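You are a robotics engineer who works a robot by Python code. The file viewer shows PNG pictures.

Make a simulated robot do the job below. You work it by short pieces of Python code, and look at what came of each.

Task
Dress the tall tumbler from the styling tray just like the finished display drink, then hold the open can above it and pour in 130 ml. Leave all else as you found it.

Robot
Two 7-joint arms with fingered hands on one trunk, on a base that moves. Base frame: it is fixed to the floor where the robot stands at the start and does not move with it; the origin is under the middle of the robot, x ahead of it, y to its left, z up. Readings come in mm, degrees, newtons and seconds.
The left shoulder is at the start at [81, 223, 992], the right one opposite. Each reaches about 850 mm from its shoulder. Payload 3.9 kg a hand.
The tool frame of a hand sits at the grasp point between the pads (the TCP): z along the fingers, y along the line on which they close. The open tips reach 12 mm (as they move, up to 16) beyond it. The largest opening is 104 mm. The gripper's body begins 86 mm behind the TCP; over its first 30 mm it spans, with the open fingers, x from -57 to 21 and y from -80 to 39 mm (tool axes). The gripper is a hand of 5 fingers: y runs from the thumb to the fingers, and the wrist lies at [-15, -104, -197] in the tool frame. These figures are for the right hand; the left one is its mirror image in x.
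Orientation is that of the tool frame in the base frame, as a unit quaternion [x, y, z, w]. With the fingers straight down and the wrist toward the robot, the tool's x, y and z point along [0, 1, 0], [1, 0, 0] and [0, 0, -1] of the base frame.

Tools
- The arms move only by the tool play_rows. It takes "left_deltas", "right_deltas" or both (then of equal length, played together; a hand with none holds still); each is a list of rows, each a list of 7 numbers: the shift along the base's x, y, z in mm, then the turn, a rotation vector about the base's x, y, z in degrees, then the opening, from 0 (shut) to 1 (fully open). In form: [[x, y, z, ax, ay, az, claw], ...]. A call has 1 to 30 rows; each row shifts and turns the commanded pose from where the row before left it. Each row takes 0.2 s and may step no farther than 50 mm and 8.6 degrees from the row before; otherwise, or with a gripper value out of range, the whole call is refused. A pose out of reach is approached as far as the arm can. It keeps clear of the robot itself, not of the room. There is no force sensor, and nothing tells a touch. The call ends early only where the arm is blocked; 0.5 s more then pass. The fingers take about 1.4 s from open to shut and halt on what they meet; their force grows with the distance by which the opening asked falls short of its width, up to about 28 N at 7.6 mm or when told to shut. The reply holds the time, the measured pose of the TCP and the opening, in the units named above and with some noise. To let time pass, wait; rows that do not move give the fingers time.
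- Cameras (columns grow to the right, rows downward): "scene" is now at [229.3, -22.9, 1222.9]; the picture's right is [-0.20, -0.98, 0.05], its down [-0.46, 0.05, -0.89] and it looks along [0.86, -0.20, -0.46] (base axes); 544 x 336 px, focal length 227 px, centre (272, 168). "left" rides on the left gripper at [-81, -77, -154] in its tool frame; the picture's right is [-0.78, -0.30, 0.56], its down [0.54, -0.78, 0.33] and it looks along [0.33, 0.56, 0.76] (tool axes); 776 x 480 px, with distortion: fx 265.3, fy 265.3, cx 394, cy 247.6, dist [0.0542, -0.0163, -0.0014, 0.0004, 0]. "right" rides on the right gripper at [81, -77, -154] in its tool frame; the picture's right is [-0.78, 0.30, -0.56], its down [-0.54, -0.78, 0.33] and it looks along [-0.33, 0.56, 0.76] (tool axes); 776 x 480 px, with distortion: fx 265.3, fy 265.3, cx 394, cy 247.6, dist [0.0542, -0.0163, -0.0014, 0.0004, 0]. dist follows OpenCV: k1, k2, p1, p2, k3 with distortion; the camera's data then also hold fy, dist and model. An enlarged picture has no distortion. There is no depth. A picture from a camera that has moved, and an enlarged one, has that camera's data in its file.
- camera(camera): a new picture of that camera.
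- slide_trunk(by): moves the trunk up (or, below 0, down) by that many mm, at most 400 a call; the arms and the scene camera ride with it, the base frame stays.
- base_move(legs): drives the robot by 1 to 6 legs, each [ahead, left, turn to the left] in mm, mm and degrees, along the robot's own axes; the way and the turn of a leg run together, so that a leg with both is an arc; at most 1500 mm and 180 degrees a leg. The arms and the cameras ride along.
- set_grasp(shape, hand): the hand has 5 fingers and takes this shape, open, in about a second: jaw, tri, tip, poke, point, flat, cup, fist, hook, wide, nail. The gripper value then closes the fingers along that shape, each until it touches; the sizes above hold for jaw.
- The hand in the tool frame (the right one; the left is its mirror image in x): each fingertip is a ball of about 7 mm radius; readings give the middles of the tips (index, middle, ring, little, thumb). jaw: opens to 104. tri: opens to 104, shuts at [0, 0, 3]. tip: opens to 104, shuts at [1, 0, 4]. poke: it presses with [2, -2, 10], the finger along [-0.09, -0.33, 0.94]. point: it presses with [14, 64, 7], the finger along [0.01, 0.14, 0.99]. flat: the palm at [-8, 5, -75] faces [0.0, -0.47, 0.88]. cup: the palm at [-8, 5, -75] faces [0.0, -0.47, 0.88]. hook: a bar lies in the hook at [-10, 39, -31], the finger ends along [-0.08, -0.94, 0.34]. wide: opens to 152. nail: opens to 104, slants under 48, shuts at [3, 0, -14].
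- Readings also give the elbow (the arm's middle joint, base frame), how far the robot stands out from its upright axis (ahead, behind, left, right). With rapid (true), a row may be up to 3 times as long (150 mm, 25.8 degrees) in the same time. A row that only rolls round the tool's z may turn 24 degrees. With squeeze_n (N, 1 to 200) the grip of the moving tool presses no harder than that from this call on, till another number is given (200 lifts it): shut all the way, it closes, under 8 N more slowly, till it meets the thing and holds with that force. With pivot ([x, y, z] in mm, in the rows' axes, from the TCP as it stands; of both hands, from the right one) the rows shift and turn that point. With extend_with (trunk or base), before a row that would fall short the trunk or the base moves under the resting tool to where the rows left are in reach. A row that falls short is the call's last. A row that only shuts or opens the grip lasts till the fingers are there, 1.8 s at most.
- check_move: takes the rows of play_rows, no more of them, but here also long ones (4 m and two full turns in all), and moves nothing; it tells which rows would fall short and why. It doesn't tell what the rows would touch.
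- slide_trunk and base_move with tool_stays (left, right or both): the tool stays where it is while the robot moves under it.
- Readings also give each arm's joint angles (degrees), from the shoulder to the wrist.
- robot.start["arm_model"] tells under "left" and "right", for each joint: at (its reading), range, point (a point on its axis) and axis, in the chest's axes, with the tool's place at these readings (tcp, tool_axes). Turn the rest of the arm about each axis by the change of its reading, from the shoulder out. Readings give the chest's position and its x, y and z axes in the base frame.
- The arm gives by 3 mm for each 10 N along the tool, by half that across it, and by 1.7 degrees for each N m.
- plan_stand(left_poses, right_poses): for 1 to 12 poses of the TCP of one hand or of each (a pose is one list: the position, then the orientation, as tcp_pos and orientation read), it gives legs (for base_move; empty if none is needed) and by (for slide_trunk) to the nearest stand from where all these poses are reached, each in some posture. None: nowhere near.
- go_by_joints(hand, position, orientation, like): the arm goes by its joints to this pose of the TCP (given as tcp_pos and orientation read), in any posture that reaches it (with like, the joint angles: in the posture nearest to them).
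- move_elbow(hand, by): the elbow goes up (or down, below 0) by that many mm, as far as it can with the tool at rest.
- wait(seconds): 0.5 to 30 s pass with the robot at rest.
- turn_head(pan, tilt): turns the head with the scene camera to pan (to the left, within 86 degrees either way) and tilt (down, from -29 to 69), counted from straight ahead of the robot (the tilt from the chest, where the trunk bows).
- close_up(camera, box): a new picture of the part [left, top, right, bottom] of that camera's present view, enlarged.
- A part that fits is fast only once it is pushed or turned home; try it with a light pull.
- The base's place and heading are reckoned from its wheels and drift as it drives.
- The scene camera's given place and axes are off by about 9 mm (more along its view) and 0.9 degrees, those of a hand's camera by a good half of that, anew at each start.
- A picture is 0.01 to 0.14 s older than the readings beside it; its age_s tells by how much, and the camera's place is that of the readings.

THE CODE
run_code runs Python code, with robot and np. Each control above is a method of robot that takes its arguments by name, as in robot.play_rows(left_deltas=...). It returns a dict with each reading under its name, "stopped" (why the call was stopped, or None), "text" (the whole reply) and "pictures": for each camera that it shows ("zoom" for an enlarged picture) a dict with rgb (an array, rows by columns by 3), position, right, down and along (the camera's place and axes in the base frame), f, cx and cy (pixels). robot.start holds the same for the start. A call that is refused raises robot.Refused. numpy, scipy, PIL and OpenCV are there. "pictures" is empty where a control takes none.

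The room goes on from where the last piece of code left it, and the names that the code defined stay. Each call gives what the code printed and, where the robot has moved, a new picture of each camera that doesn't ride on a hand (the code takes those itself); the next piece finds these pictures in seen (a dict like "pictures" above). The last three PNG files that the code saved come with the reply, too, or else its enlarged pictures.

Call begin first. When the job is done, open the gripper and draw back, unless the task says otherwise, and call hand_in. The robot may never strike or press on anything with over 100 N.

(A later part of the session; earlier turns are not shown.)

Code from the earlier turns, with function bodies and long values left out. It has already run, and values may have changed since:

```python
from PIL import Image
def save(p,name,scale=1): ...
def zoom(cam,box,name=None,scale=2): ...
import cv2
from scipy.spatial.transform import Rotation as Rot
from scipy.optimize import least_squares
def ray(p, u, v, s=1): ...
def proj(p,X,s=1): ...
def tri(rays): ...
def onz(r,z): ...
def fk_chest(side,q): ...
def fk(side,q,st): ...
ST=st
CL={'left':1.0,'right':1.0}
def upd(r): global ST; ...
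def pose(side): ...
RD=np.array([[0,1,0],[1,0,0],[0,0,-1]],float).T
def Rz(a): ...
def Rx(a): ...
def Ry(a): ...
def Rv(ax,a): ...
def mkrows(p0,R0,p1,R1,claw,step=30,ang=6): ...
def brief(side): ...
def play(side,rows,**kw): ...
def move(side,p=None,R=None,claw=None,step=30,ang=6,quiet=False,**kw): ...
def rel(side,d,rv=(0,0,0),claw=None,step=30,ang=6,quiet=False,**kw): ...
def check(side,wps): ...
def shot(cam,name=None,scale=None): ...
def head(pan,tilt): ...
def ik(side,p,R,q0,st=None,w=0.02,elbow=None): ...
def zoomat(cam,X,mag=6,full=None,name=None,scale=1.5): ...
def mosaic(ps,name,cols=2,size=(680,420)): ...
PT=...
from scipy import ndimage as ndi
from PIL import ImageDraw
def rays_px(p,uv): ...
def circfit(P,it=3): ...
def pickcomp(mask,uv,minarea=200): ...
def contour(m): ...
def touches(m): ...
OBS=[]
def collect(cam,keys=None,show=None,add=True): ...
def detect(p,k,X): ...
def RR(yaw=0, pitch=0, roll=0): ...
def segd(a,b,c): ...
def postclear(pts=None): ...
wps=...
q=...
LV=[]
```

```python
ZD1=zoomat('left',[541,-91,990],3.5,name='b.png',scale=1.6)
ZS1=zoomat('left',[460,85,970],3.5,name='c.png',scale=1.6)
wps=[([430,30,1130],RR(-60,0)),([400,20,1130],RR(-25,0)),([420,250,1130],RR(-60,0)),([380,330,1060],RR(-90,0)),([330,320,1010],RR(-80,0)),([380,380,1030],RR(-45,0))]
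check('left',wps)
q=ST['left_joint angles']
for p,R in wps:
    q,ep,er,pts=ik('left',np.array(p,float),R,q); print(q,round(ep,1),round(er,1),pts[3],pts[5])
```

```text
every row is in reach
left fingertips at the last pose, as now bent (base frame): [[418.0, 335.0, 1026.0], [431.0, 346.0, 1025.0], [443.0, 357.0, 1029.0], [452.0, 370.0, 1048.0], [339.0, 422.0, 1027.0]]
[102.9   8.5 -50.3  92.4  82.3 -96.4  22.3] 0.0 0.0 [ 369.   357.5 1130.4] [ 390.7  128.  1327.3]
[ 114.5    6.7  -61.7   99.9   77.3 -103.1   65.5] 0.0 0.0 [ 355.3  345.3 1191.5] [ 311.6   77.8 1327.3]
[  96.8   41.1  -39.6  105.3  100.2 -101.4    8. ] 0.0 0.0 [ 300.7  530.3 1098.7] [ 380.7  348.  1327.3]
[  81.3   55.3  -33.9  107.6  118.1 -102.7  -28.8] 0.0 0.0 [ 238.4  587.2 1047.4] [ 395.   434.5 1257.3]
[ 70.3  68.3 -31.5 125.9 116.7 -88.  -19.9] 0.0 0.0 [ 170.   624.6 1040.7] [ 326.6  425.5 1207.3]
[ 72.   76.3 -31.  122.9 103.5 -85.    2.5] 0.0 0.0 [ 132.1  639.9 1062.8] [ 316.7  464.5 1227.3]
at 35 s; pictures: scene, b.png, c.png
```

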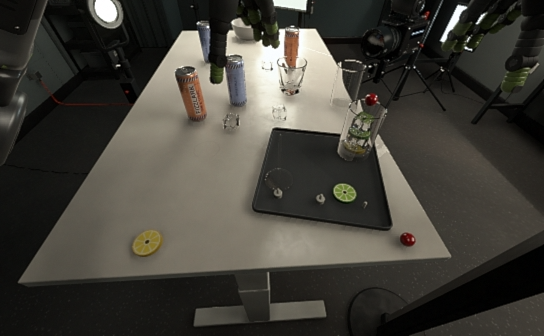

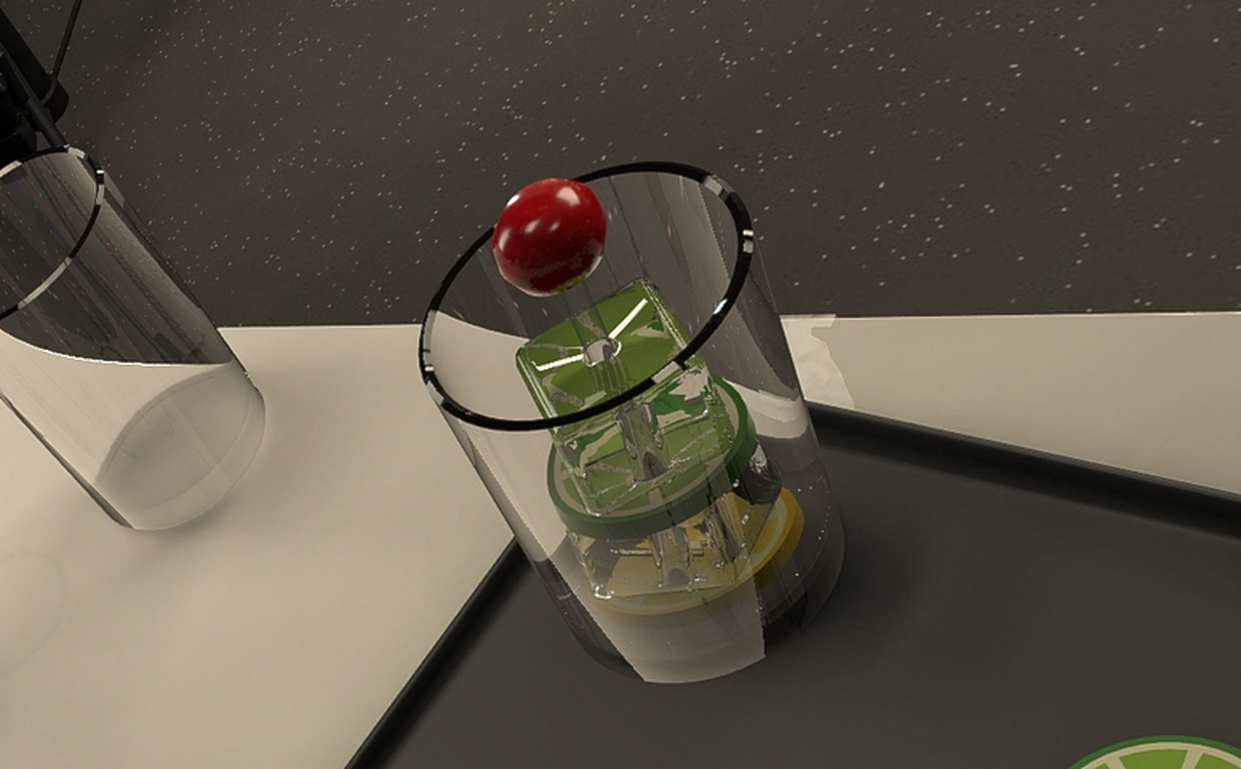

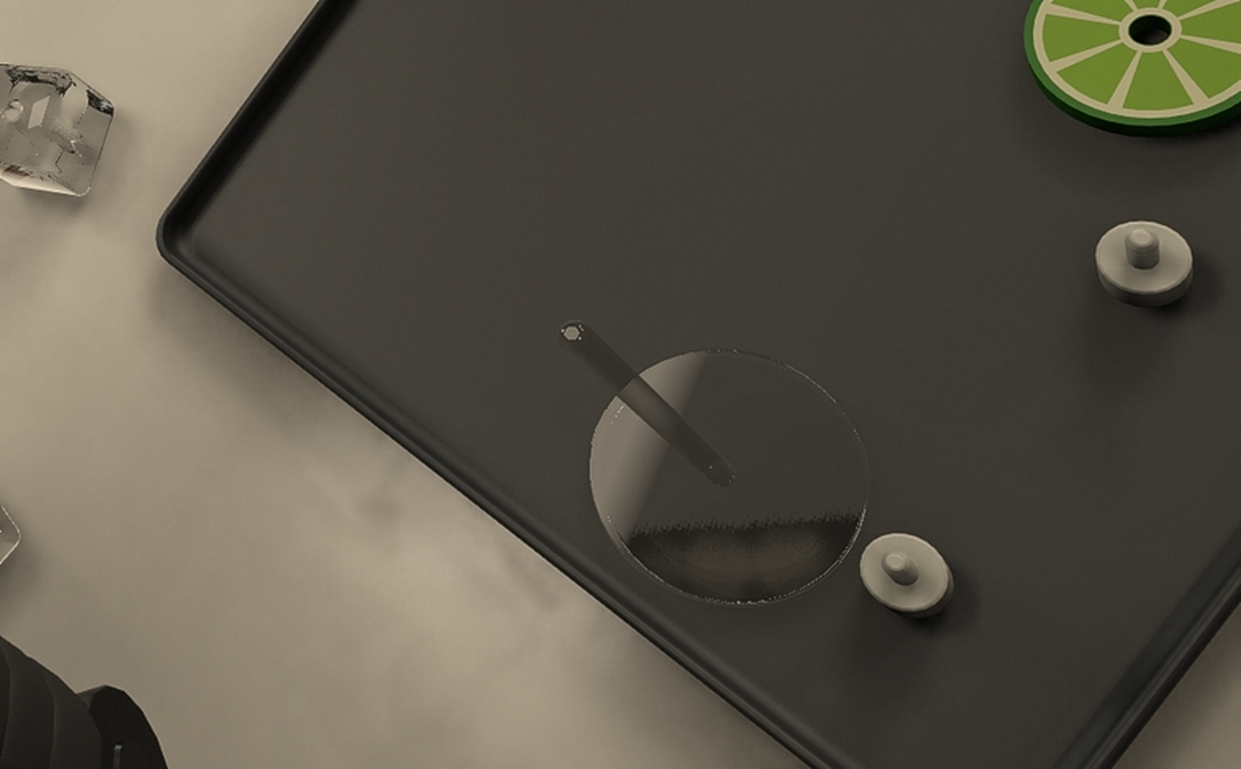

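```python
move('right',[450,-230,1160],RR(15,0)); print(postclear()); upd(robot.wait(seconds=0.5)); collect('right')
LV=[]; ZR=[]
for p,R in wps:
    ok=move('left',p,R)
    if not ok: break
    upd(robot.wait(seconds=0.5))
    F=collect('left'); LV.append(F)
    ZR.append(zoomat('left',[460,85,985],4,F))
mosaic(LV,'a.png',cols=3,size=(450,280))
mosaic(ZR,'b.png',cols=2)
```

```text
right t 35.7 tcp [ 449.8 -229.6 1158.8] q [0.607, 0.795, 0.001, 0.001] w 103.9 elbow [91.0, -395.2, 1263.8] J [-1.6, 122.2, 35.6, 100.1, 118.8, -69.3, 13.3] stop None
(136, 168)
right lime r 20.37 e 0.05 ok
right cherry r 11.29 e 0.09 ok
right dch r 11.01 e 0.25 ok
right lemon none
left t 38.4 tcp [ 431.1   29.8 1130.1] q [0.966, 0.259, -0.003, -0.003] w 103.7 elbow [366.3, 366.4, 1144.8] J [104.8, 10.5, -53.8, 92.1, 85.3, -93.3, 22.3] stop None
left lime r 20.08 e 0.06 ok
left cherry r 11.29 e 0.14 ok
left dch r 5.67 e 1.59 BAD
left t 40.6 tcp [ 399.5   21.8 1129.8] q [0.843, 0.538, 0.001, 0.0] w 103.7 elbow [334.6, 363.7, 1226.4] J [121.7, 10.4, -70.1, 100.7, 84.1, -94.6, 67.1] stop None
left lime r 19.96 e 0.06 ok
left cherry r 11.22 e 0.13 ok
left dch r 11.09 e 0.23 ok
left t 43.4 tcp [ 420.   249.4 1130.1] q [0.966, 0.257, -0.001, 0.004] w 103.7 elbow [272.4, 556.6, 1128.1] J [103.7, 47.4, -51.7, 105.9, 105.9, -92.2, 5.8] stop None
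left lime r 19.95 e 0.09 ok
left cherry r 11.37 e 0.17 ok
left dch r 11.71 e 0.28 ok
left lemon r 20.04 e 0.04 ok
left t 45.9 tcp [ 381.1  329.6 1058.6] q [1.0, 0.0, 0.001, 0.002] w 103.7 elbow [220.3, 603.4, 1075.4] J [90.0, 60.9, -46.8, 107.9, 122.6, -95.7, -32.6] stop None
left lime r 15.25 e 4.91 BAD
left cherry r 12.00 e 0.68 ok
left dch r 12.10 e 0.28 ok
left lemon r 19.86 e 0.05 ok
left t 47.7 tcp [ 327.6  320.7 1009.6] q [0.996, 0.085, -0.003, -0.001] w 103.7 elbow [156.2, 635.3, 1066.1] J [82.2, 72.9, -45.8, 125.8, 120.2, -82.8, -22.8] stop None
left lime r 17.65 e 3.96 BAD
left cherry r 12.00 e 0.68 ok
left dch r 12.07 e 0.36 ok
left lemon r 19.67 e 0.06 ok
left t 49.8 tcp [ 382.3  379.6 1031. ] q [0.923, 0.384, 0.0, 0.0] w 103.7 elbow [121.0, 643.7, 1083.3] J [83.1, 79.2, -45.0, 122.8, 105.0, -80.6, 1.6] stop None
left lemon r 19.68 e 0.05 ok
at 50 s; pictures: scene, a.png, b.png
```

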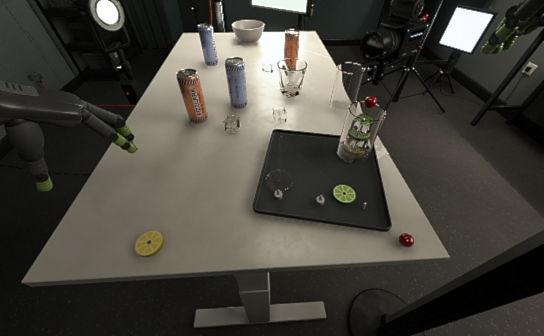

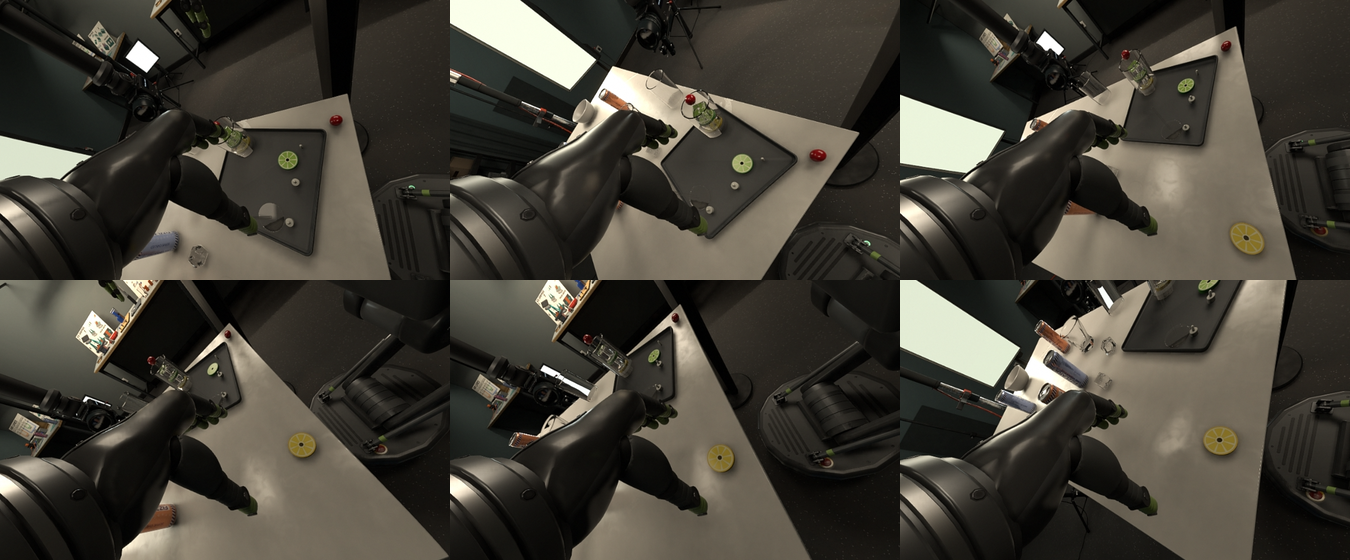

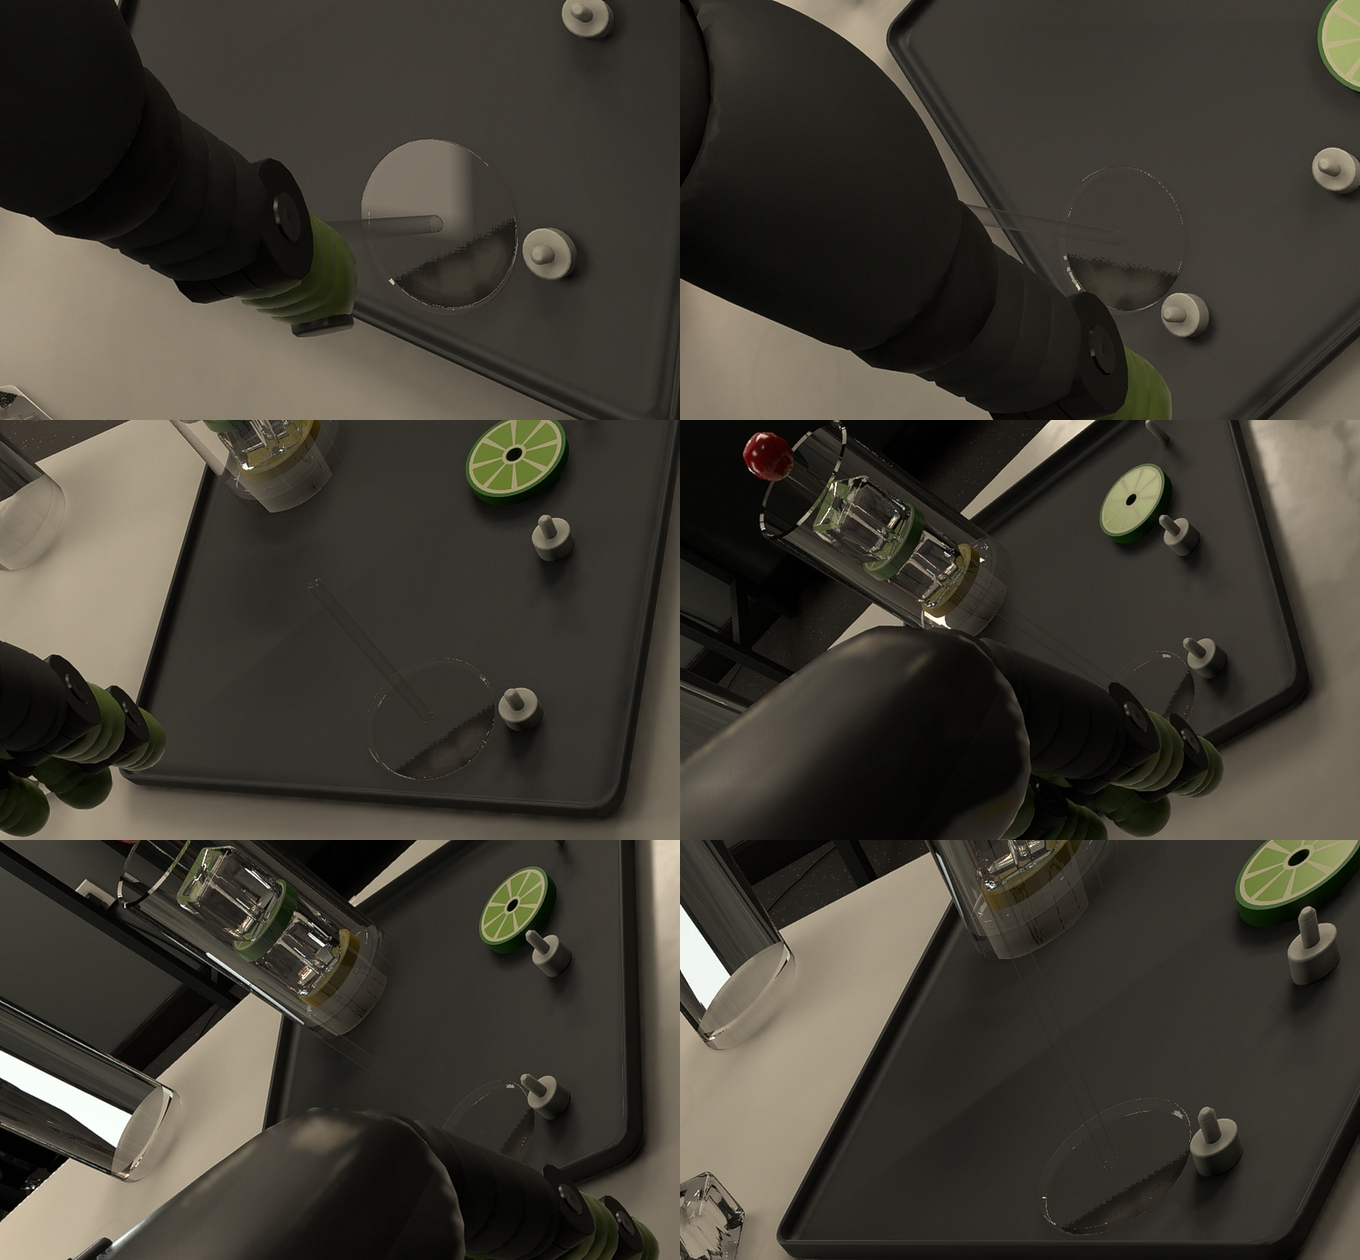

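```python
for pan,tilt in [(-25,30),(-30,55),(20,50),(-10,22),(0,40)]:
    upd(robot.turn_head(pan=pan,tilt=tilt)); collect('scene')
wps=[([440,-100,1150],RR(-10,0)),([430,20,1130],RR(25,0)),([420,60,1130],RR(60,0)),([420,-60,1130],RR(60,0)),([400,-90,1100],RR(30,0)),([440,-150,1160],RR(10,0))]
check('right',wps)
q=ST['right_joint angles']
for p,R in wps:
    q,ep,er,pts=ik('right',np.array(p,float),R,q); print(q,round(ep,1),round(er,1),pts[3],pts[5],postclear(pts))
Image.new('RGB',(8,8)).save('a.png')
```

```text
scene lime r 20.62 e 0.11 ok
scene cherry r 11.45 e 0.13 ok
scene dch r 11.50 e 0.28 ok
scene lime r 20.62 e 0.11 ok
scene cherry r 11.38 e 0.14 ok
scene lemon r 20.62 e 0.07 ok
scene lime r 20.61 e 0.10 ok
scene cherry r 11.42 e 0.13 ok
scene dch r 11.43 e 0.31 ok
scene lemon r 20.59 e 0.10 ok
scene lime r 20.56 e 0.10 ok
scene cherry none
scene dch r 11.55 e 0.28 ok
scene lime r 20.58 e 0.11 ok
scene cherry r 11.43 e 0.12 ok
scene dch r 11.48 e 0.29 ok
scene lemon r 20.67 e 0.09 ok
every row is in reach
right fingertips at the last pose, as now bent (base frame): [[496.0, -134.0, 1159.0], [500.0, -150.0, 1158.0], [503.0, -167.0, 1162.0], [504.0, -182.0, 1181.0], [382.0, -160.0, 1160.0]]
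[ -8.8 140.9  46.7 110.8 109.3 -70.7  65. ] 0.0 0.0 [ 126.1 -316.5 1338.5] [ 334.6  -96.6 1347.2] (225, 231)
[-25.6 143.1  66.3 110.6 110.7 -61.7  45.3] 0.0 0.0 [ 195.5 -303.  1314.8] [ 341.7  -37.7 1327.2] (184, 196)
[-41.6 142.7  81.6 103.3 121.6 -62.4   7.4] 0.0 0.0 [ 248.1 -303.8 1267.5] [ 380.7  -37.8 1327.3] (151, 131)
[-41.8 125.4  81.9 105.  124.4 -71.5  -6.3] 0.0 0.0 [ 198.9 -376.6 1222.7] [ 380.8 -157.8 1327.3] (134, 116)
[-35.3 118.1  77.2 120.8 105.8 -72.   31.5] 0.0 0.0 [ 160.7 -400.9 1213.2] [ 317.1 -155.1 1297.2] (156, 135)
[-29.7 121.1  75.3 107.4 102.4 -83.   38.9] 0.0 0.0 [ 156.9 -391.6 1235.2] [ 339.8 -182.8 1357.2] (154, 154)
at 57 s; pictures: scene, a.png
```

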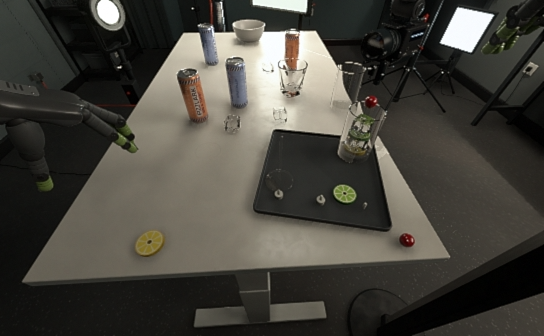

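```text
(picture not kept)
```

```python
from scipy.spatial.transform import Slerp
def rmove(p,R=None,claw=None,lim=115,seg=60,**kw):
    p0,R0=pose('right'); p=np.array(p,float)
    if R is None: R=R0
    a=np.degrees(np.linalg.norm(Rot.from_matrix(R@R0.T).as_rotvec()))
    n=max(1,int(np.ceil(max(np.linalg.norm(p-p0)/seg,a/15))))
    sl=Slerp([0,1],Rot.from_matrix([R0,R])); c0=min(postclear())
    for i in range(1,n+1):
        ok=move('right',p0+(p-p0)*i/n,sl(i/n).as_matrix(),claw,quiet=True,**kw)
        c=min(postclear())
        if not ok or (c<lim and c<c0): print('halt',postclear()); brief('right'); return False
        c0=c
    brief('right'); print('post',postclear()); return True
RV=[]; ZRr=[]
for p,R in wps:
    if not rmove(p,R): break
    upd(robot.wait(seconds=0.5))
    F=collect('right'); RV.append(F); ZRr.append(zoomat('right',[460,85,985],3,F))
mosaic(RV,'a.png',cols=3,size=(450,280))
```

```text
right t 60.7 tcp [ 439.6 -100.  1148.9] q [0.766, 0.642, -0.001, -0.001] w 103.9 elbow [121.5, -311.4, 1341.5] J [-6.1, 142.0, 44.1, 110.9, 111.5, -69.2, 63.9] stop None
post (235, 238)
right lime r 20.33 e 0.05 ok
right cherry r 11.36 e 0.14 ok
right dch r 11.04 e 0.21 ok
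right t 64.7 tcp [ 430.9   20.4 1129.3] q [0.54, 0.842, -0.001, -0.001] w 103.9 elbow [187.3, -299.6, 1320.5] J [-22.4, 143.9, 63.6, 110.8, 112.9, -60.3, 44.7] stop None
post (195, 206)
right lime r 20.32 e 0.06 ok
right dch none
right lemon r 6.60 e 1.73 BAD
right t 68.7 tcp [ 417.7   59.6 1129.1] q [0.259, 0.966, 0.003, -0.002] w 103.9 elbow [234.8, -306.3, 1277.7] J [-35.9, 142.7, 75.8, 104.4, 126.1, -59.0, 5.4] stop None
post (161, 152)
right lime r 20.25 e 0.05 ok
right dch r 11.29 e 0.21 ok
right lemon r 20.21 e 0.07 ok
right t 71.2 tcp [ 421.3  -61.3 1131.8] q [0.258, 0.966, -0.001, 0.0] w 103.8 elbow [192.4, -373.6, 1235.3] J [-35.9, 125.9, 75.2, 104.8, 127.7, -69.4, -8.3] stop None
post (143, 127)
right lime r 20.26 e 0.06 ok
right cherry r 11.23 e 0.07 ok
right dch none
right lemon r 20.27 e 0.09 ok
right t 74.3 tcp [ 398.   -89.6 1100.9] q [0.5, 0.866, 0.001, 0.001] w 103.8 elbow [146.9, -392.9, 1228.7] J [-25.3, 119.2, 66.7, 121.3, 109.1, -67.9, 30.3] stop None
post (171, 150)
right lime r 20.07 e 0.06 ok
right cherry r 11.28 e 0.12 ok
right dch none
right lemon r 6.55 e 1.69 BAD
right t 76.5 tcp [ 441.4 -151.4 1159.9] q [0.642, 0.767, -0.001, -0.002] w 103.8 elbow [144.2, -386.4, 1250.2] J [-20.6, 122.4, 65.0, 107.2, 106.4, -79.0, 37.4] stop None
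post (165, 168)
right lime r 20.35 e 0.06 ok
right cherry r 11.24 e 0.07 ok
right dch r 10.96 e 0.24 ok
right lemon none
at 77 s; pictures: scene, a.png
```

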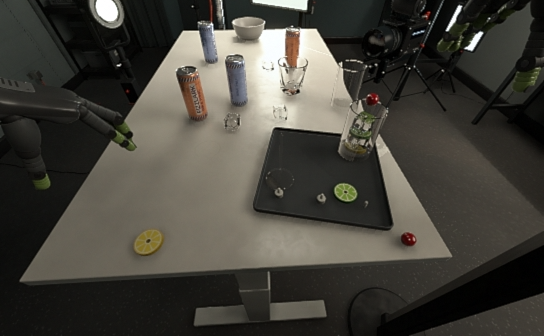

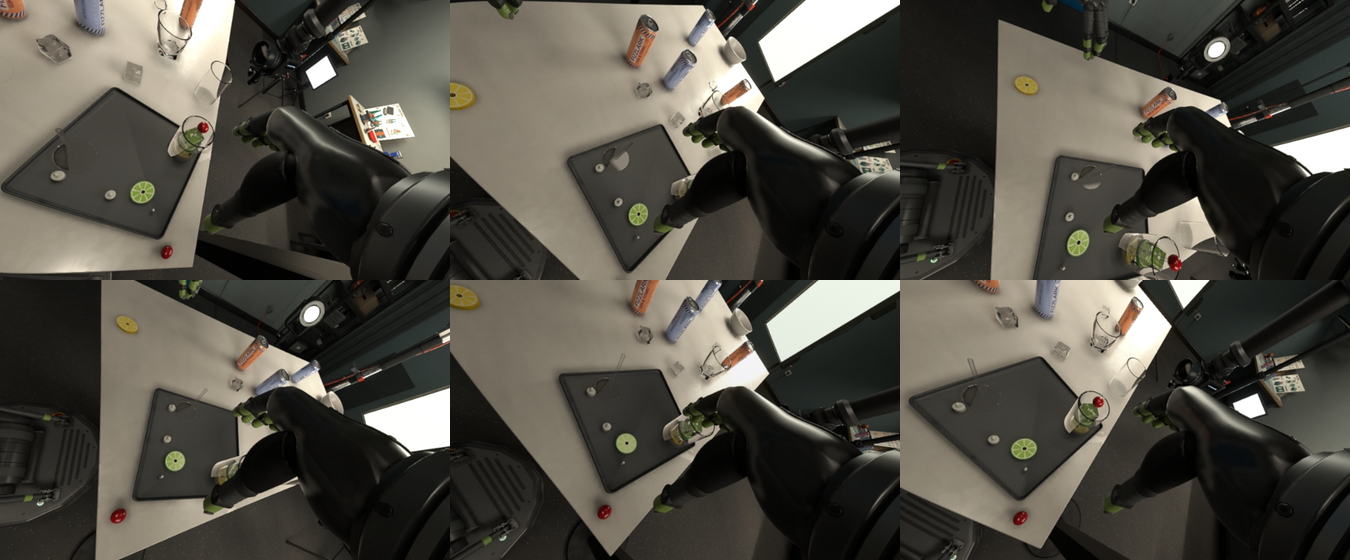

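```python
CAMS=['scene','left','right']; KEYS=list(PT)
def bundle(obs,verbose=True):
    def unpack(x):
        C={c:(x[6*i:6*i+3],x[6*i+3:6*i+6]) for i,c in enumerate(CAMS)}
        P={k:x[18+3*i:21+3*i] for i,k in enumerate(KEYS)}
        return C,P
    def res1(o,C,P):
        t,r=C[o['cam']]; Rc=o['Rc']@Rot.from_rotvec(np.radians(r)).as_matrix(); oo=o['o']+o['Rc']@t
        d=Rc@o['dc']; v=P[o['k']]-oo
        return v-d*(v@d)
    def f(x):
        C,P=unpack(x); e=[]
        for o in obs:
            s=0.4 if o['k'] in('lime','lemon') else 0.7
            e+=list(res1(o,C,P)/s)
        for c in CAMS:
            e+=list(C[c][0]/(6 if c=='scene' else 3.5))+list(C[c][1]/(0.6 if c=='scene' else 0.35))
        return np.array(e)
    x0=np.r_[np.zeros(18),np.concatenate([PT[k] for k in KEYS])]
    s=least_squares(f,x0,loss='soft_l1'); C,P=unpack(s.x)
    cov=np.linalg.inv(s.jac.T@s.jac); sd=np.sqrt(np.diag(cov))
    if verbose:
        with np.printoptions(precision=2):
            for i,c in enumerate(CAMS): print(c,C[c],'sd',sd[6*i:6*i+6])
            for i,k in enumerate(KEYS): print(k,P[k],sd[18+3*i:21+3*i])
            for c in CAMS: print(c,[(o['k'][:3],int(o['t']),round(float(np.linalg.norm(res1(o,C,P))),1)) for o in obs if o['cam']==c])
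    return C,P
CAL,PP=bundle(OBS)
```

```text
scene (array([0.77, 5.88, 8.09]), array([ 0.05, -0.52, -0.77])) sd [0.96 1.03 0.67 0.14 0.11 0.05]
left (array([-2.26,  0.58,  2.34]), array([-0.15, -0.32, -0.38])) sd [0.91 1.   0.75 0.13 0.1  0.07]
right (array([1.29, 0.47, 2.65]), array([-0.34, -0.16,  0.01])) sd [1.28 1.18 0.96 0.15 0.19 0.09]
lime [424.07 -41.14 913.62] [0.35 0.28 1.01]
cherry [ 326.36 -127.89  913.47] [0.37 0.43 1.16]
dch [ 551.72  -87.61 1043.71] [0.63 0.45 1.01]
lemon [315.9  313.23 910.34] [0.35 0.32 0.99]
scene [('lim', 21, 0.1), ('che', 21, 0.2), ('dch', 21, 0.2), ('lem', 21, 0.2), ('lim', 51, 0.2), ('che', 51, 0.3), ('dch', 51, 0.1), ('lim', 52, 0.2), ('che', 52, 0.2), ('lem', 52, 0.1), ('lim', 54, 0.2), ('che', 54, 0.1), ('dch', 54, 0.1), ('lem', 54, 0.3), ('lim', 55, 0.1), ('dch', 55, 0.3), ('lim', 57, 0.1), ('che', 57, 0.2), ('dch', 57, 0.2), ('lem', 57, 0.2)]
left [('dch', 24, 0.3), ('lim', 26, 0.6), ('che', 26, 0.7), ('dch', 26, 0.8), ('che', 29, 0.7), ('dch', 29, 0.9), ('lem', 29, 0.3), ('lim', 34, 0.1), ('dch', 34, 0.8), ('lim', 38, 0.5), ('che', 38, 0.5), ('lim', 41, 1.2), ('che', 41, 1.7), ('dch', 41, 0.9), ('lim', 43, 1.7), ('che', 43, 1.7), ('dch', 43, 2.2), ('lem', 43, 0.4), ('che', 46, 0.3), ('dch', 46, 0.5), ('lem', 46, 0.1), ('che', 48, 0.5), ('dch', 48, 0.7), ('lem', 48, 0.4), ('lem', 50, 1.6)]
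right [('lim', 21, 0.6), ('che', 21, 0.3), ('dch', 21, 1.0), ('lim', 36, 1.3), ('che', 36, 1.4), ('dch', 36, 0.7), ('lim', 61, 0.1), ('che', 61, 0.3), ('dch', 61, 0.2), ('lim', 65, 0.8), ('lim', 69, 2.0), ('dch', 69, 1.0), ('lem', 69, 1.9), ('lim', 71, 0.8), ('che', 71, 0.4), ('lem', 71, 0.4), ('lim', 74, 0.3), ('che', 74, 0.5), ('lim', 77, 0.5), ('che', 77, 0.5), ('dch', 77, 0.7)]
at 77 s; pictures: none, as the robot has not moved
```

```python
for k in PT: PT[k]=PP[k].copy()
def fix(p,cam=None):
    if p is None or p.get('fixed'): return p
    cam=cam or p['cam']; t,r=CAL[cam]
    Rc=np.array([p['right'],p['down'],p['along']]).T
    q=dict(p); q['position']=np.array(p['position'])+Rc@t
    U,_,Vt=np.linalg.svd(Rc); Rc=U@Vt@Rot.from_rotvec(np.radians(r)).as_matrix()
    q['right'],q['down'],q['along']=Rc[:,0],Rc[:,1],Rc[:,2]; q['fixed']=True; q['cam']=cam
    # pixel-index convention
    if 'dist' not in p or p.get('dist') is None: q['cx']=p['cx']-0.5; q['cy']=p['cy']-0.5
    return q
def rays_px(p,uv):
    uv=np.array(uv,float); h=0 if p.get('fixed') else 0.5
    x=(uv[:,0]+h-p['cx'])/p['f']; y=(uv[:,1]+h-p['cy'])/p['f']
    d=np.outer(x,p['right'])+np.outer(y,p['down'])+p['along']
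    return d/np.linalg.norm(d,axis=1)[:,None]
def look(cam,name=None,scale=None): return fix(shot(cam,name,scale))
def zat(cam,X,mag=6,F=None):
    return fix(zoomat(cam,np.array(X,float),mag,F or look(cam)))
def rect(p,X,half=30,n=600,up=(0,0,1)):
    # virtual pinhole view looking straight at X, upright, covering +-half mm
    o=np.array(p['position']); a=np.array(X,float)-o; D=np.linalg.norm(a); a/=D
    r=np.cross(a,up); r/=np.linalg.norm(r); d=np.cross(a,r)
    f=n/2/half*D; q=dict(position=o,right=r,down=d,along=a,f=f,cx=n/2,cy=n/2,fixed=True,cam=p.get('cam'))
    uu,vv=np.meshgrid(np.arange(n),np.arange(n))
    W=o+100*(a+np.outer((uu.ravel()-n/2)/f,r)+np.outer((vv.ravel()-n/2)/f,d))
    m=proj(p,W).astype(np.float32)
    q['rgb']=cv2.remap(p['rgb'],m[:,0].reshape(n,n),m[:,1].reshape(n,n),cv2.INTER_CUBIC)
    return q
def enh(a,lo=1,hi=99):
    a=a.astype(np.float32); g=a.mean(2); v=g[g>0]
    l,h=np.percentile(v,lo),np.percentile(v,hi)
    return np.clip((a-l)/(h-l+1e-6),0,1)**0.8*255
def tile(qs,name,cols=3,e=True,marks=None,lines=None):
    n=qs[0]['rgb'].shape[0]; rows=(len(qs)+cols-1)//cols
    M=Image.new('RGB',(n*min(cols,len(qs)),n*rows))
    for i,q in enumerate(qs):
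        im=Image.fromarray((enh(q['rgb']) if e else q['rgb']).astype(np.uint8)); dr=ImageDraw.Draw(im)
        for X in (marks if marks is not None else []):
            u,v=proj(q,X); dr.line([u-6,v,u+6,v],fill=(255,0,255)); dr.line([u,v-6,u,v+6],fill=(255,0,255))
        for j,Ln in enumerate(lines or []):
            for u,v in np.atleast_2d(proj(q,Ln)): dr.ellipse([u-0.7,v-0.7,u+0.7,v+0.7],fill=[(0,255,255),(255,0,255),(255,255,0),(0,255,0),(255,80,0)][j%5])
        M.paste(im,((i%cols)*n,(i//cols)*n))
    M.save(name)
def tray_(qs,pts):
    n=qs[0]['rgb'].shape[0]
    return tri([ray(q,p[0]%n,p[1]%n) for q,p in zip(qs,pts) if p is not None])
def circ(c,r,n=48,ax=None):
    t=np.linspace(0,2*np.pi,n,endpoint=False); P=np.c_[r*np.cos(t),r*np.sin(t),0*t]
    if ax is not None: P=P@ax.T
    return np.array(c)+P
ZSs=zat('scene',[460,88,965],3)
views=[ZSs,fix(ZS1),fix(ZR[2]),fix(ZRr[0]),fix(ZRr[3]),fix(ZRr[4])]
qs=[rect(v,[460,88,970],80,450) for v in views]
tile(qs,'a.png')
```

```text
at 77 s; pictures: a.png
```

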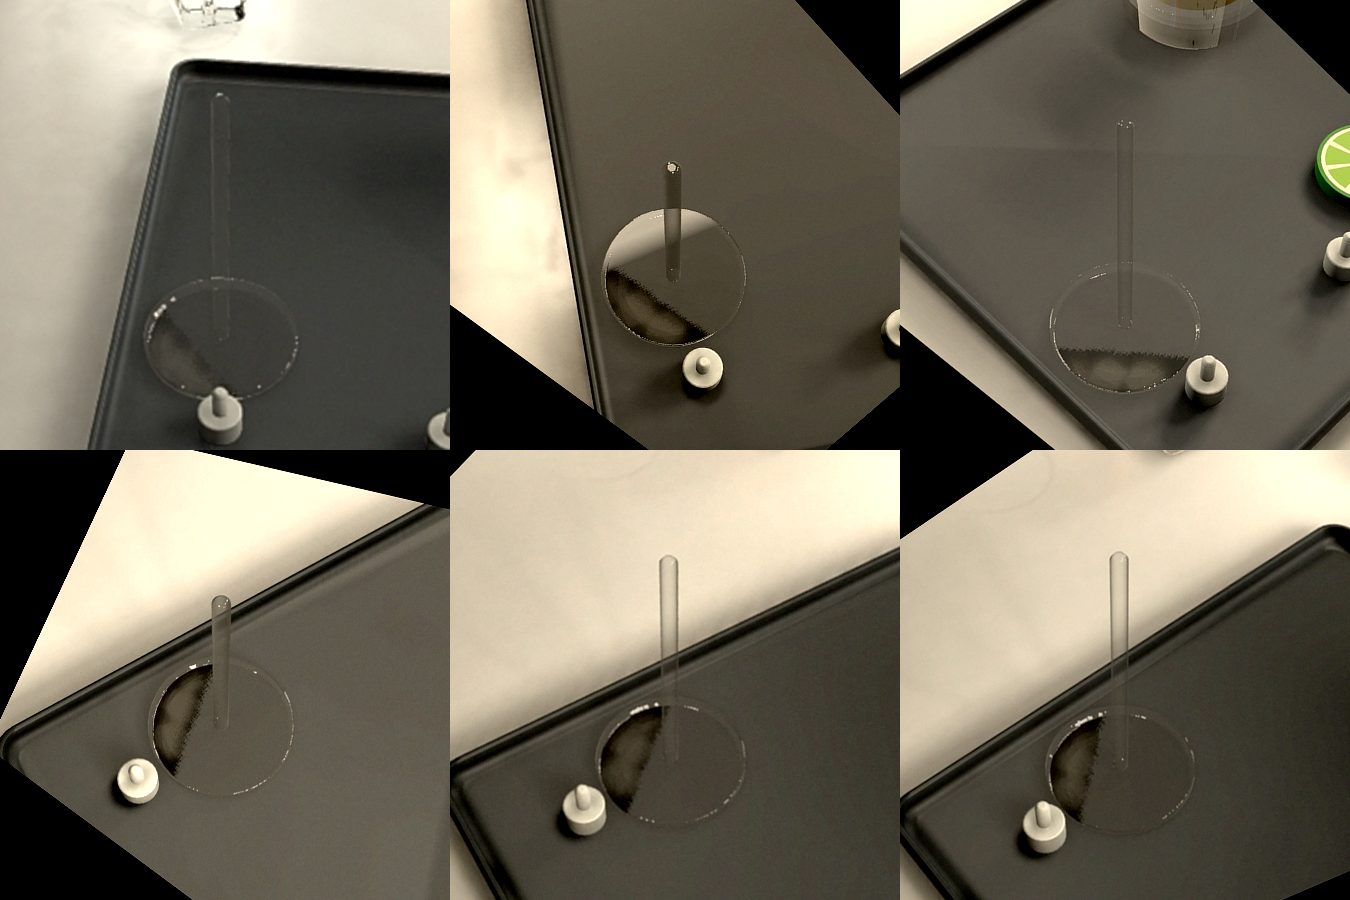

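```python
tip,e=tray_(qs,[(220,95),(671,167),(1125,123),(221,599),(668,557),(1119,554)]); print('tip',tip,e)
foot,e=tray_(qs,[(221,335),(673,274),(1126,323),(222,723),(671,760),(1121,765)]); print('foot',foot,e)
peg,e=tray_(qs,[(220,391),(702,363),(1208,359),(135,770),(583,789),(1043,805)]); print('peg',peg,e)
print('foot r', np.linalg.norm(onz(ray(qs[0],298,340),foot[2])-onz(ray(qs[0],145,340),foot[2]))/2)
print('rod d', np.linalg.norm(onz(ray(qs[4],677-450,570-450),tip[2]-5)-onz(ray(qs[4],660-450,570-450),tip[2]-5)))
FS=look('scene'); FR=look('right')
TA=[652,212,920]; TB=[696,84,920]
qa=[rect(zat('scene',TA,6,FS),TA,40,450),rect(zat('right',TA,6,FR),TA,40,450),rect(zat('scene',TB,6,FS),TB,40,450),rect(zat('right',TB,6,FR),TB,40,450)]
tile(qa,'a.png',cols=2,e=False)
TT=[760,-105,965]
qt=[rect(zat('scene',TT,4,FS),TT,80,600),rect(zat('right',TT,4,FR),TT,80,600)]
tile(qt,'b.png',cols=2,e=False)
```

```text
tip [ 459.2   90.3 1028.9] [0.8 0.9 2.3 1.1 1.3 0.5]
foot [459.3  89.7 910.4] [0.2 0.7 1.6 0.8 0.1 0.3]
peg [418.3  92.1 927.8] [0.7 0.7 1.2 0.1 0.9 0.4]
foot r 29.66472992186921
rod d 5.381008471186587
at 77 s; pictures: a.png, b.png
```

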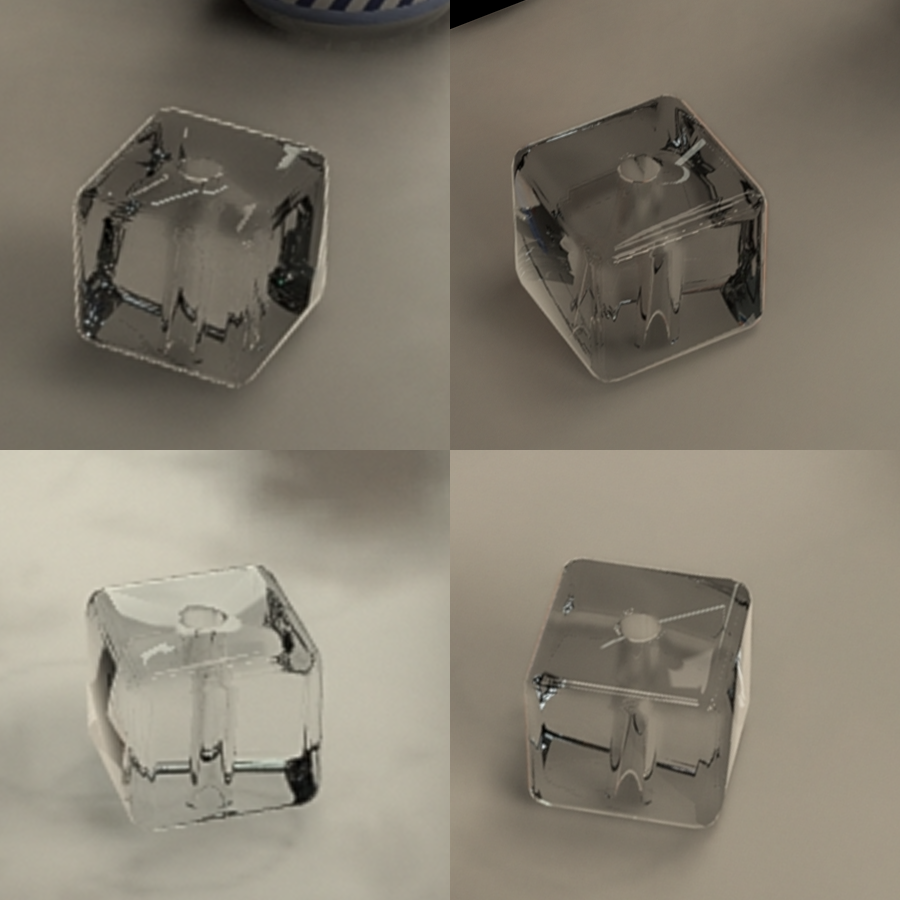

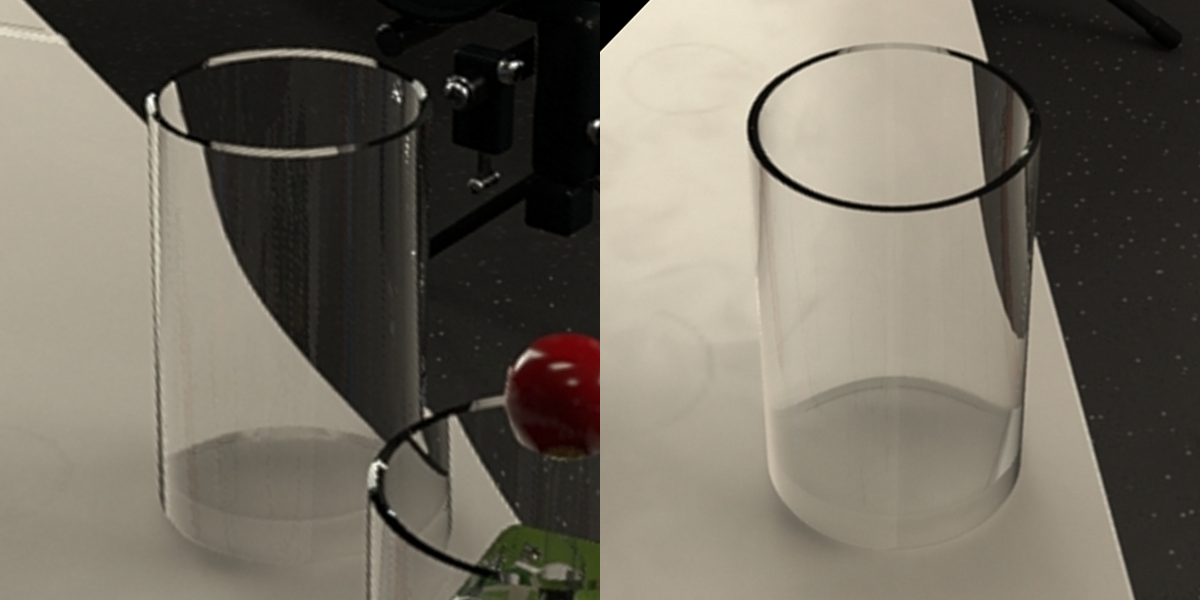

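```python
ZT=902.5
hA,e=tray_(qa[:2],[(202,168),(639,169)]); print('A top',hA,e)
hB,e=tray_(qa[2:],[(203,617),(641,627)]); print('B top',hB,e)
def yawof(q,a,b,z):
    n=q['rgb'].shape[0]; A=onz(ray(q,a[0]%n,a[1]%n),z);B=onz(ray(q,b[0]%n,b[1]%n),z); d=B-A
    return round(np.degrees(np.arctan2(d[1],d[0])),1), round(np.linalg.norm(d),1)
print('A',yawof(qa[0],(172,108),(318,147),hA[2]),yawof(qa[0],(90,347),(230,387),ZT),yawof(qa[1],(530,145),(660,96),hA[2]),yawof(qa[1],(610,382),(755,328),ZT))
print('B',yawof(qa[2],(105,588),(258,566),hB[2]),yawof(qa[2],(145,830),(310,805),ZT),yawof(qa[3],(580,559),(735,580),hB[2]),yawof(qa[3],(545,808),(705,827),ZT))
def fitring(data,x0):
    # data: list of (view,[(u,v)...]); horizontal circle
    def f(x):
        e=[]
        for q,uv in data:
            n=q['rgb'].shape[0]
            for u,v in uv:
                o,d=ray(q,u%n,v%n); P=onz((o,d),x[2]); rad=P[:2]-x[:2]; r=np.linalg.norm(rad)
                t=np.r_[-rad[1],rad[0],0]/r; nn=np.cross(t,d); nn/=np.linalg.norm(nn)
                e.append((r-x[3])*abs(nn[:2]@rad/r))
        return e
    s=least_squares(f,x0); return s.x,np.std(s.fun)
ring,e=fitring([(qt[0],[(151,103),(424,103),(290,53),(290,152),(208,63),(375,63),(208,141),(370,141)]),(qt[1],[(753,125),(1037,125),(895,45),(895,208),(800,188),(990,187),(840,53),(950,53)])],[760,-105,1022,35]); print('rim',ring,e)
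TUM=ring
def cubeedges(top,yaw,a=32,h=32):
    R=Rz(yaw); c=[R@np.array([sx*a/2,sy*a/2,0]) for sx,sy in((1,1),(1,-1),(-1,-1),(-1,1))]; L=[]
    for i in range(4):
        for t in np.linspace(0,1,8):
            P=top+c[i]*(1-t)+c[(i+1)%4]*t; L+=[P,P-[0,0,h]]; L.append(top+c[i]-[0,0,h*t])
    return np.array(L)
tile(qt,'b.png',cols=2,e=False,lines=[circ(ring[:3],ring[3]+1.2),circ([ring[0],ring[1],ZT],ring[3]+1.2),circ([ring[0],ring[1],ZT+12],ring[3]-1.2)])
```

```text
A top [645.8 214.7 935.7] [0.1 0.1]
B top [690.4  87.9 935.6] [0.2 0.2]
A (np.float64(-103.7), np.float64(28.7)) (np.float64(-102.8), np.float64(27.5)) (np.float64(-14.8), np.float64(26.3)) (np.float64(-17.2), np.float64(29.2))
B (np.float64(-76.4), np.float64(28.1)) (np.float64(-77.1), np.float64(30.0)) (np.float64(-74.5), np.float64(27.9)) (np.float64(-72.4), np.float64(28.8))
rim [ 762.6 -103.3 1021.2   35.1] 0.46267506371799094
at 77 s; pictures: b.png
```

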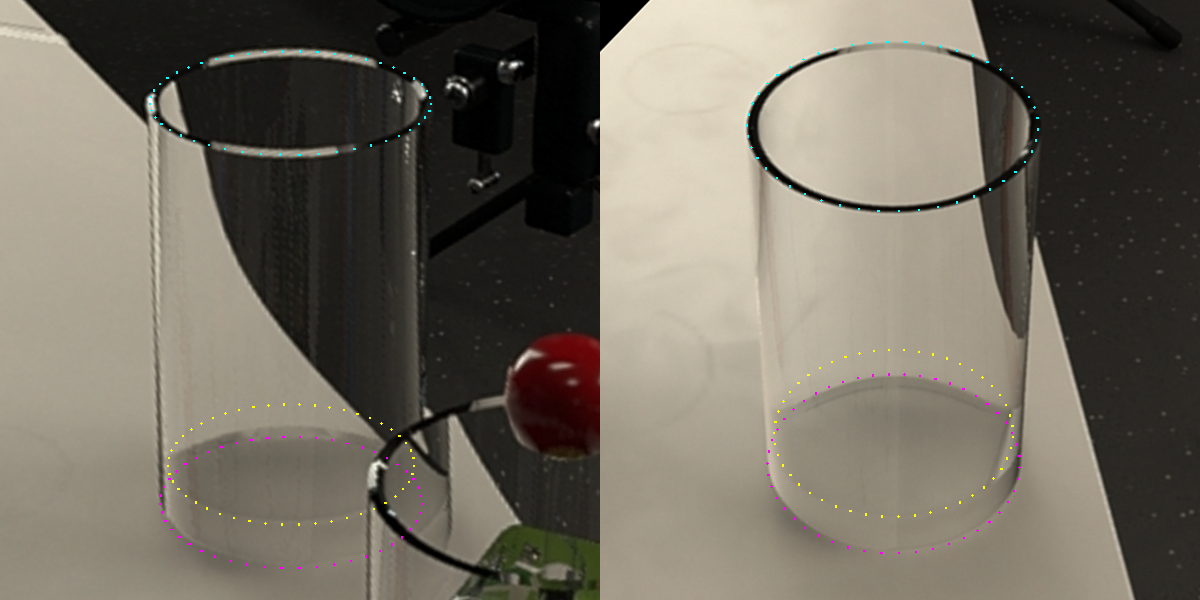

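```python
move('left',[400,330,1030],RR(-60,0))
upd(robot.turn_head(pan=35,tilt=35))
ims=[]
for shape in ('tri','tip','nail'):
    r=upd(robot.set_grasp(shape=shape,hand='left')); CL['left']=1.0
    for c in (1.0,0.6,0.44,0.3,0.2,0.05):
        play('left',[[0,0,0,0,0,0,c]]); upd(robot.wait(seconds=0.5))
        print(shape,c,ST['left_grip_width'],ST['left_fingertips'])
        if c in (0.44,0.05):
            p,R=pose('left'); ims.append(rect(zat('scene',p+[0,0,30],2.5),p+[0,0,30],80,450))
tile(ims,'a.png',cols=3)
```

```text
left t 78.1 tcp [ 400.1  329.2 1028.8] q [0.967, 0.257, 0.003, -0.002] w 103.7 elbow [183.6, 621.6, 1072.1] J [85.9, 67.3, -47.8, 118.0, 106.7, -83.2, -7.1] stop None
tri 1.0 101.9 [[-9.2, 57.8, 2.9], [8.5, 59.1, 4.3], [25.0, -6.6, -54.9], [36.1, -8.3, -62.4], [0.2, -59.8, 1.5]]
tri 0.6 62.3 [[-9.0, 37.6, 4.6], [8.9, 37.6, 3.5], [25.0, -6.6, -54.9], [36.1, -8.3, -62.4], [-0.2, -38.5, 2.5]]
tri 0.44 45.8 [[-8.9, 29.8, 4.0], [8.7, 29.4, 3.2], [25.0, -6.6, -54.9], [36.1, -7.9, -60.5], [-0.1, -30.7, 2.8]]
tri 0.3 31.3 [[-9.3, 23.6, 3.8], [8.9, 21.8, 3.8], [25.0, -6.6, -54.9], [35.6, -8.3, -62.3], [0.2, -22.2, 3.3]]
tri 0.2 19.7 [[-9.0, 17.5, 4.1], [8.5, 18.1, 4.9], [24.5, -7.5, -54.6], [37.3, -7.7, -61.8], [-0.3, -18.2, 2.0]]
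tri 0.05 4.2 [[-8.4, 7.4, 4.2], [8.6, 8.0, 3.4], [25.6, -6.9, -57.7], [35.5, -7.8, -62.8], [0.2, -7.5, 1.9]]
tip 1.0 103.9 [[-0.5, 57.9, 2.6], [9.3, -4.2, -47.2], [25.2, -6.9, -55.9], [37.4, -8.2, -62.5], [-0.1, -59.6, 1.7]]
tip 0.6 64.1 [[0.3, 38.2, 4.5], [9.3, -4.2, -47.2], [25.6, -7.5, -55.3], [36.1, -8.5, -61.6], [-0.8, -38.9, 2.9]]
tip 0.44 44.8 [[0.8, 29.3, 4.3], [9.3, -4.2, -47.2], [25.6, -7.5, -55.3], [36.9, -7.8, -60.4], [-0.7, -30.0, 2.3]]
tip 0.3 27.7 [[0.7, 22.4, 3.7], [9.3, -4.2, -47.2], [25.6, -7.5, -55.3], [36.5, -8.4, -61.4], [-0.6, -22.9, 2.8]]
tip 0.2 19.6 [[0.0, 16.2, 3.7], [9.3, -4.2, -47.2], [25.0, -7.4, -54.9], [37.0, -8.0, -61.7], [0.6, -17.8, 2.8]]
tip 0.05 7.0 [[-1.3, 9.5, 3.5], [9.3, -4.2, -47.2], [24.5, -7.3, -57.2], [35.4, -7.9, -62.1], [-0.6, -10.8, 3.1]]
nail 1.0 95.2 [[-0.2, 53.6, 3.9], [9.3, -4.2, -47.2], [24.5, -7.3, -57.2], [35.4, -7.9, -62.1], [0.3, -58.3, 1.8]]
nail 0.6 62.8 [[0.3, 38.6, -3.2], [9.3, -4.2, -47.2], [24.7, -7.0, -54.9], [37.3, -7.8, -60.8], [-0.2, -39.0, -3.2]]
nail 0.44 45.9 [[-0.9, 30.4, -13.8], [9.3, -4.2, -47.2], [24.7, -7.0, -54.9], [37.1, -8.7, -62.2], [-1.5, -31.1, -14.7]]
nail 0.3 31.0 [[-1.9, 23.2, -13.3], [9.3, -4.2, -47.2], [24.7, -7.0, -54.9], [35.4, -8.0, -62.1], [-2.3, -24.6, -15.0]]
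nail 0.2 21.3 [[-2.2, 17.8, -14.0], [9.4, -4.0, -46.8], [25.5, -7.6, -54.8], [36.8, -7.3, -62.3], [-1.7, -18.3, -15.6]]
nail 0.05 5.2 [[-4.9, 9.8, -12.6], [9.4, -4.0, -46.8], [25.0, -7.5, -54.8], [35.9, -7.7, -61.4], [-2.0, -9.9, -14.7]]
at 112 s; pictures: scene, a.png
```

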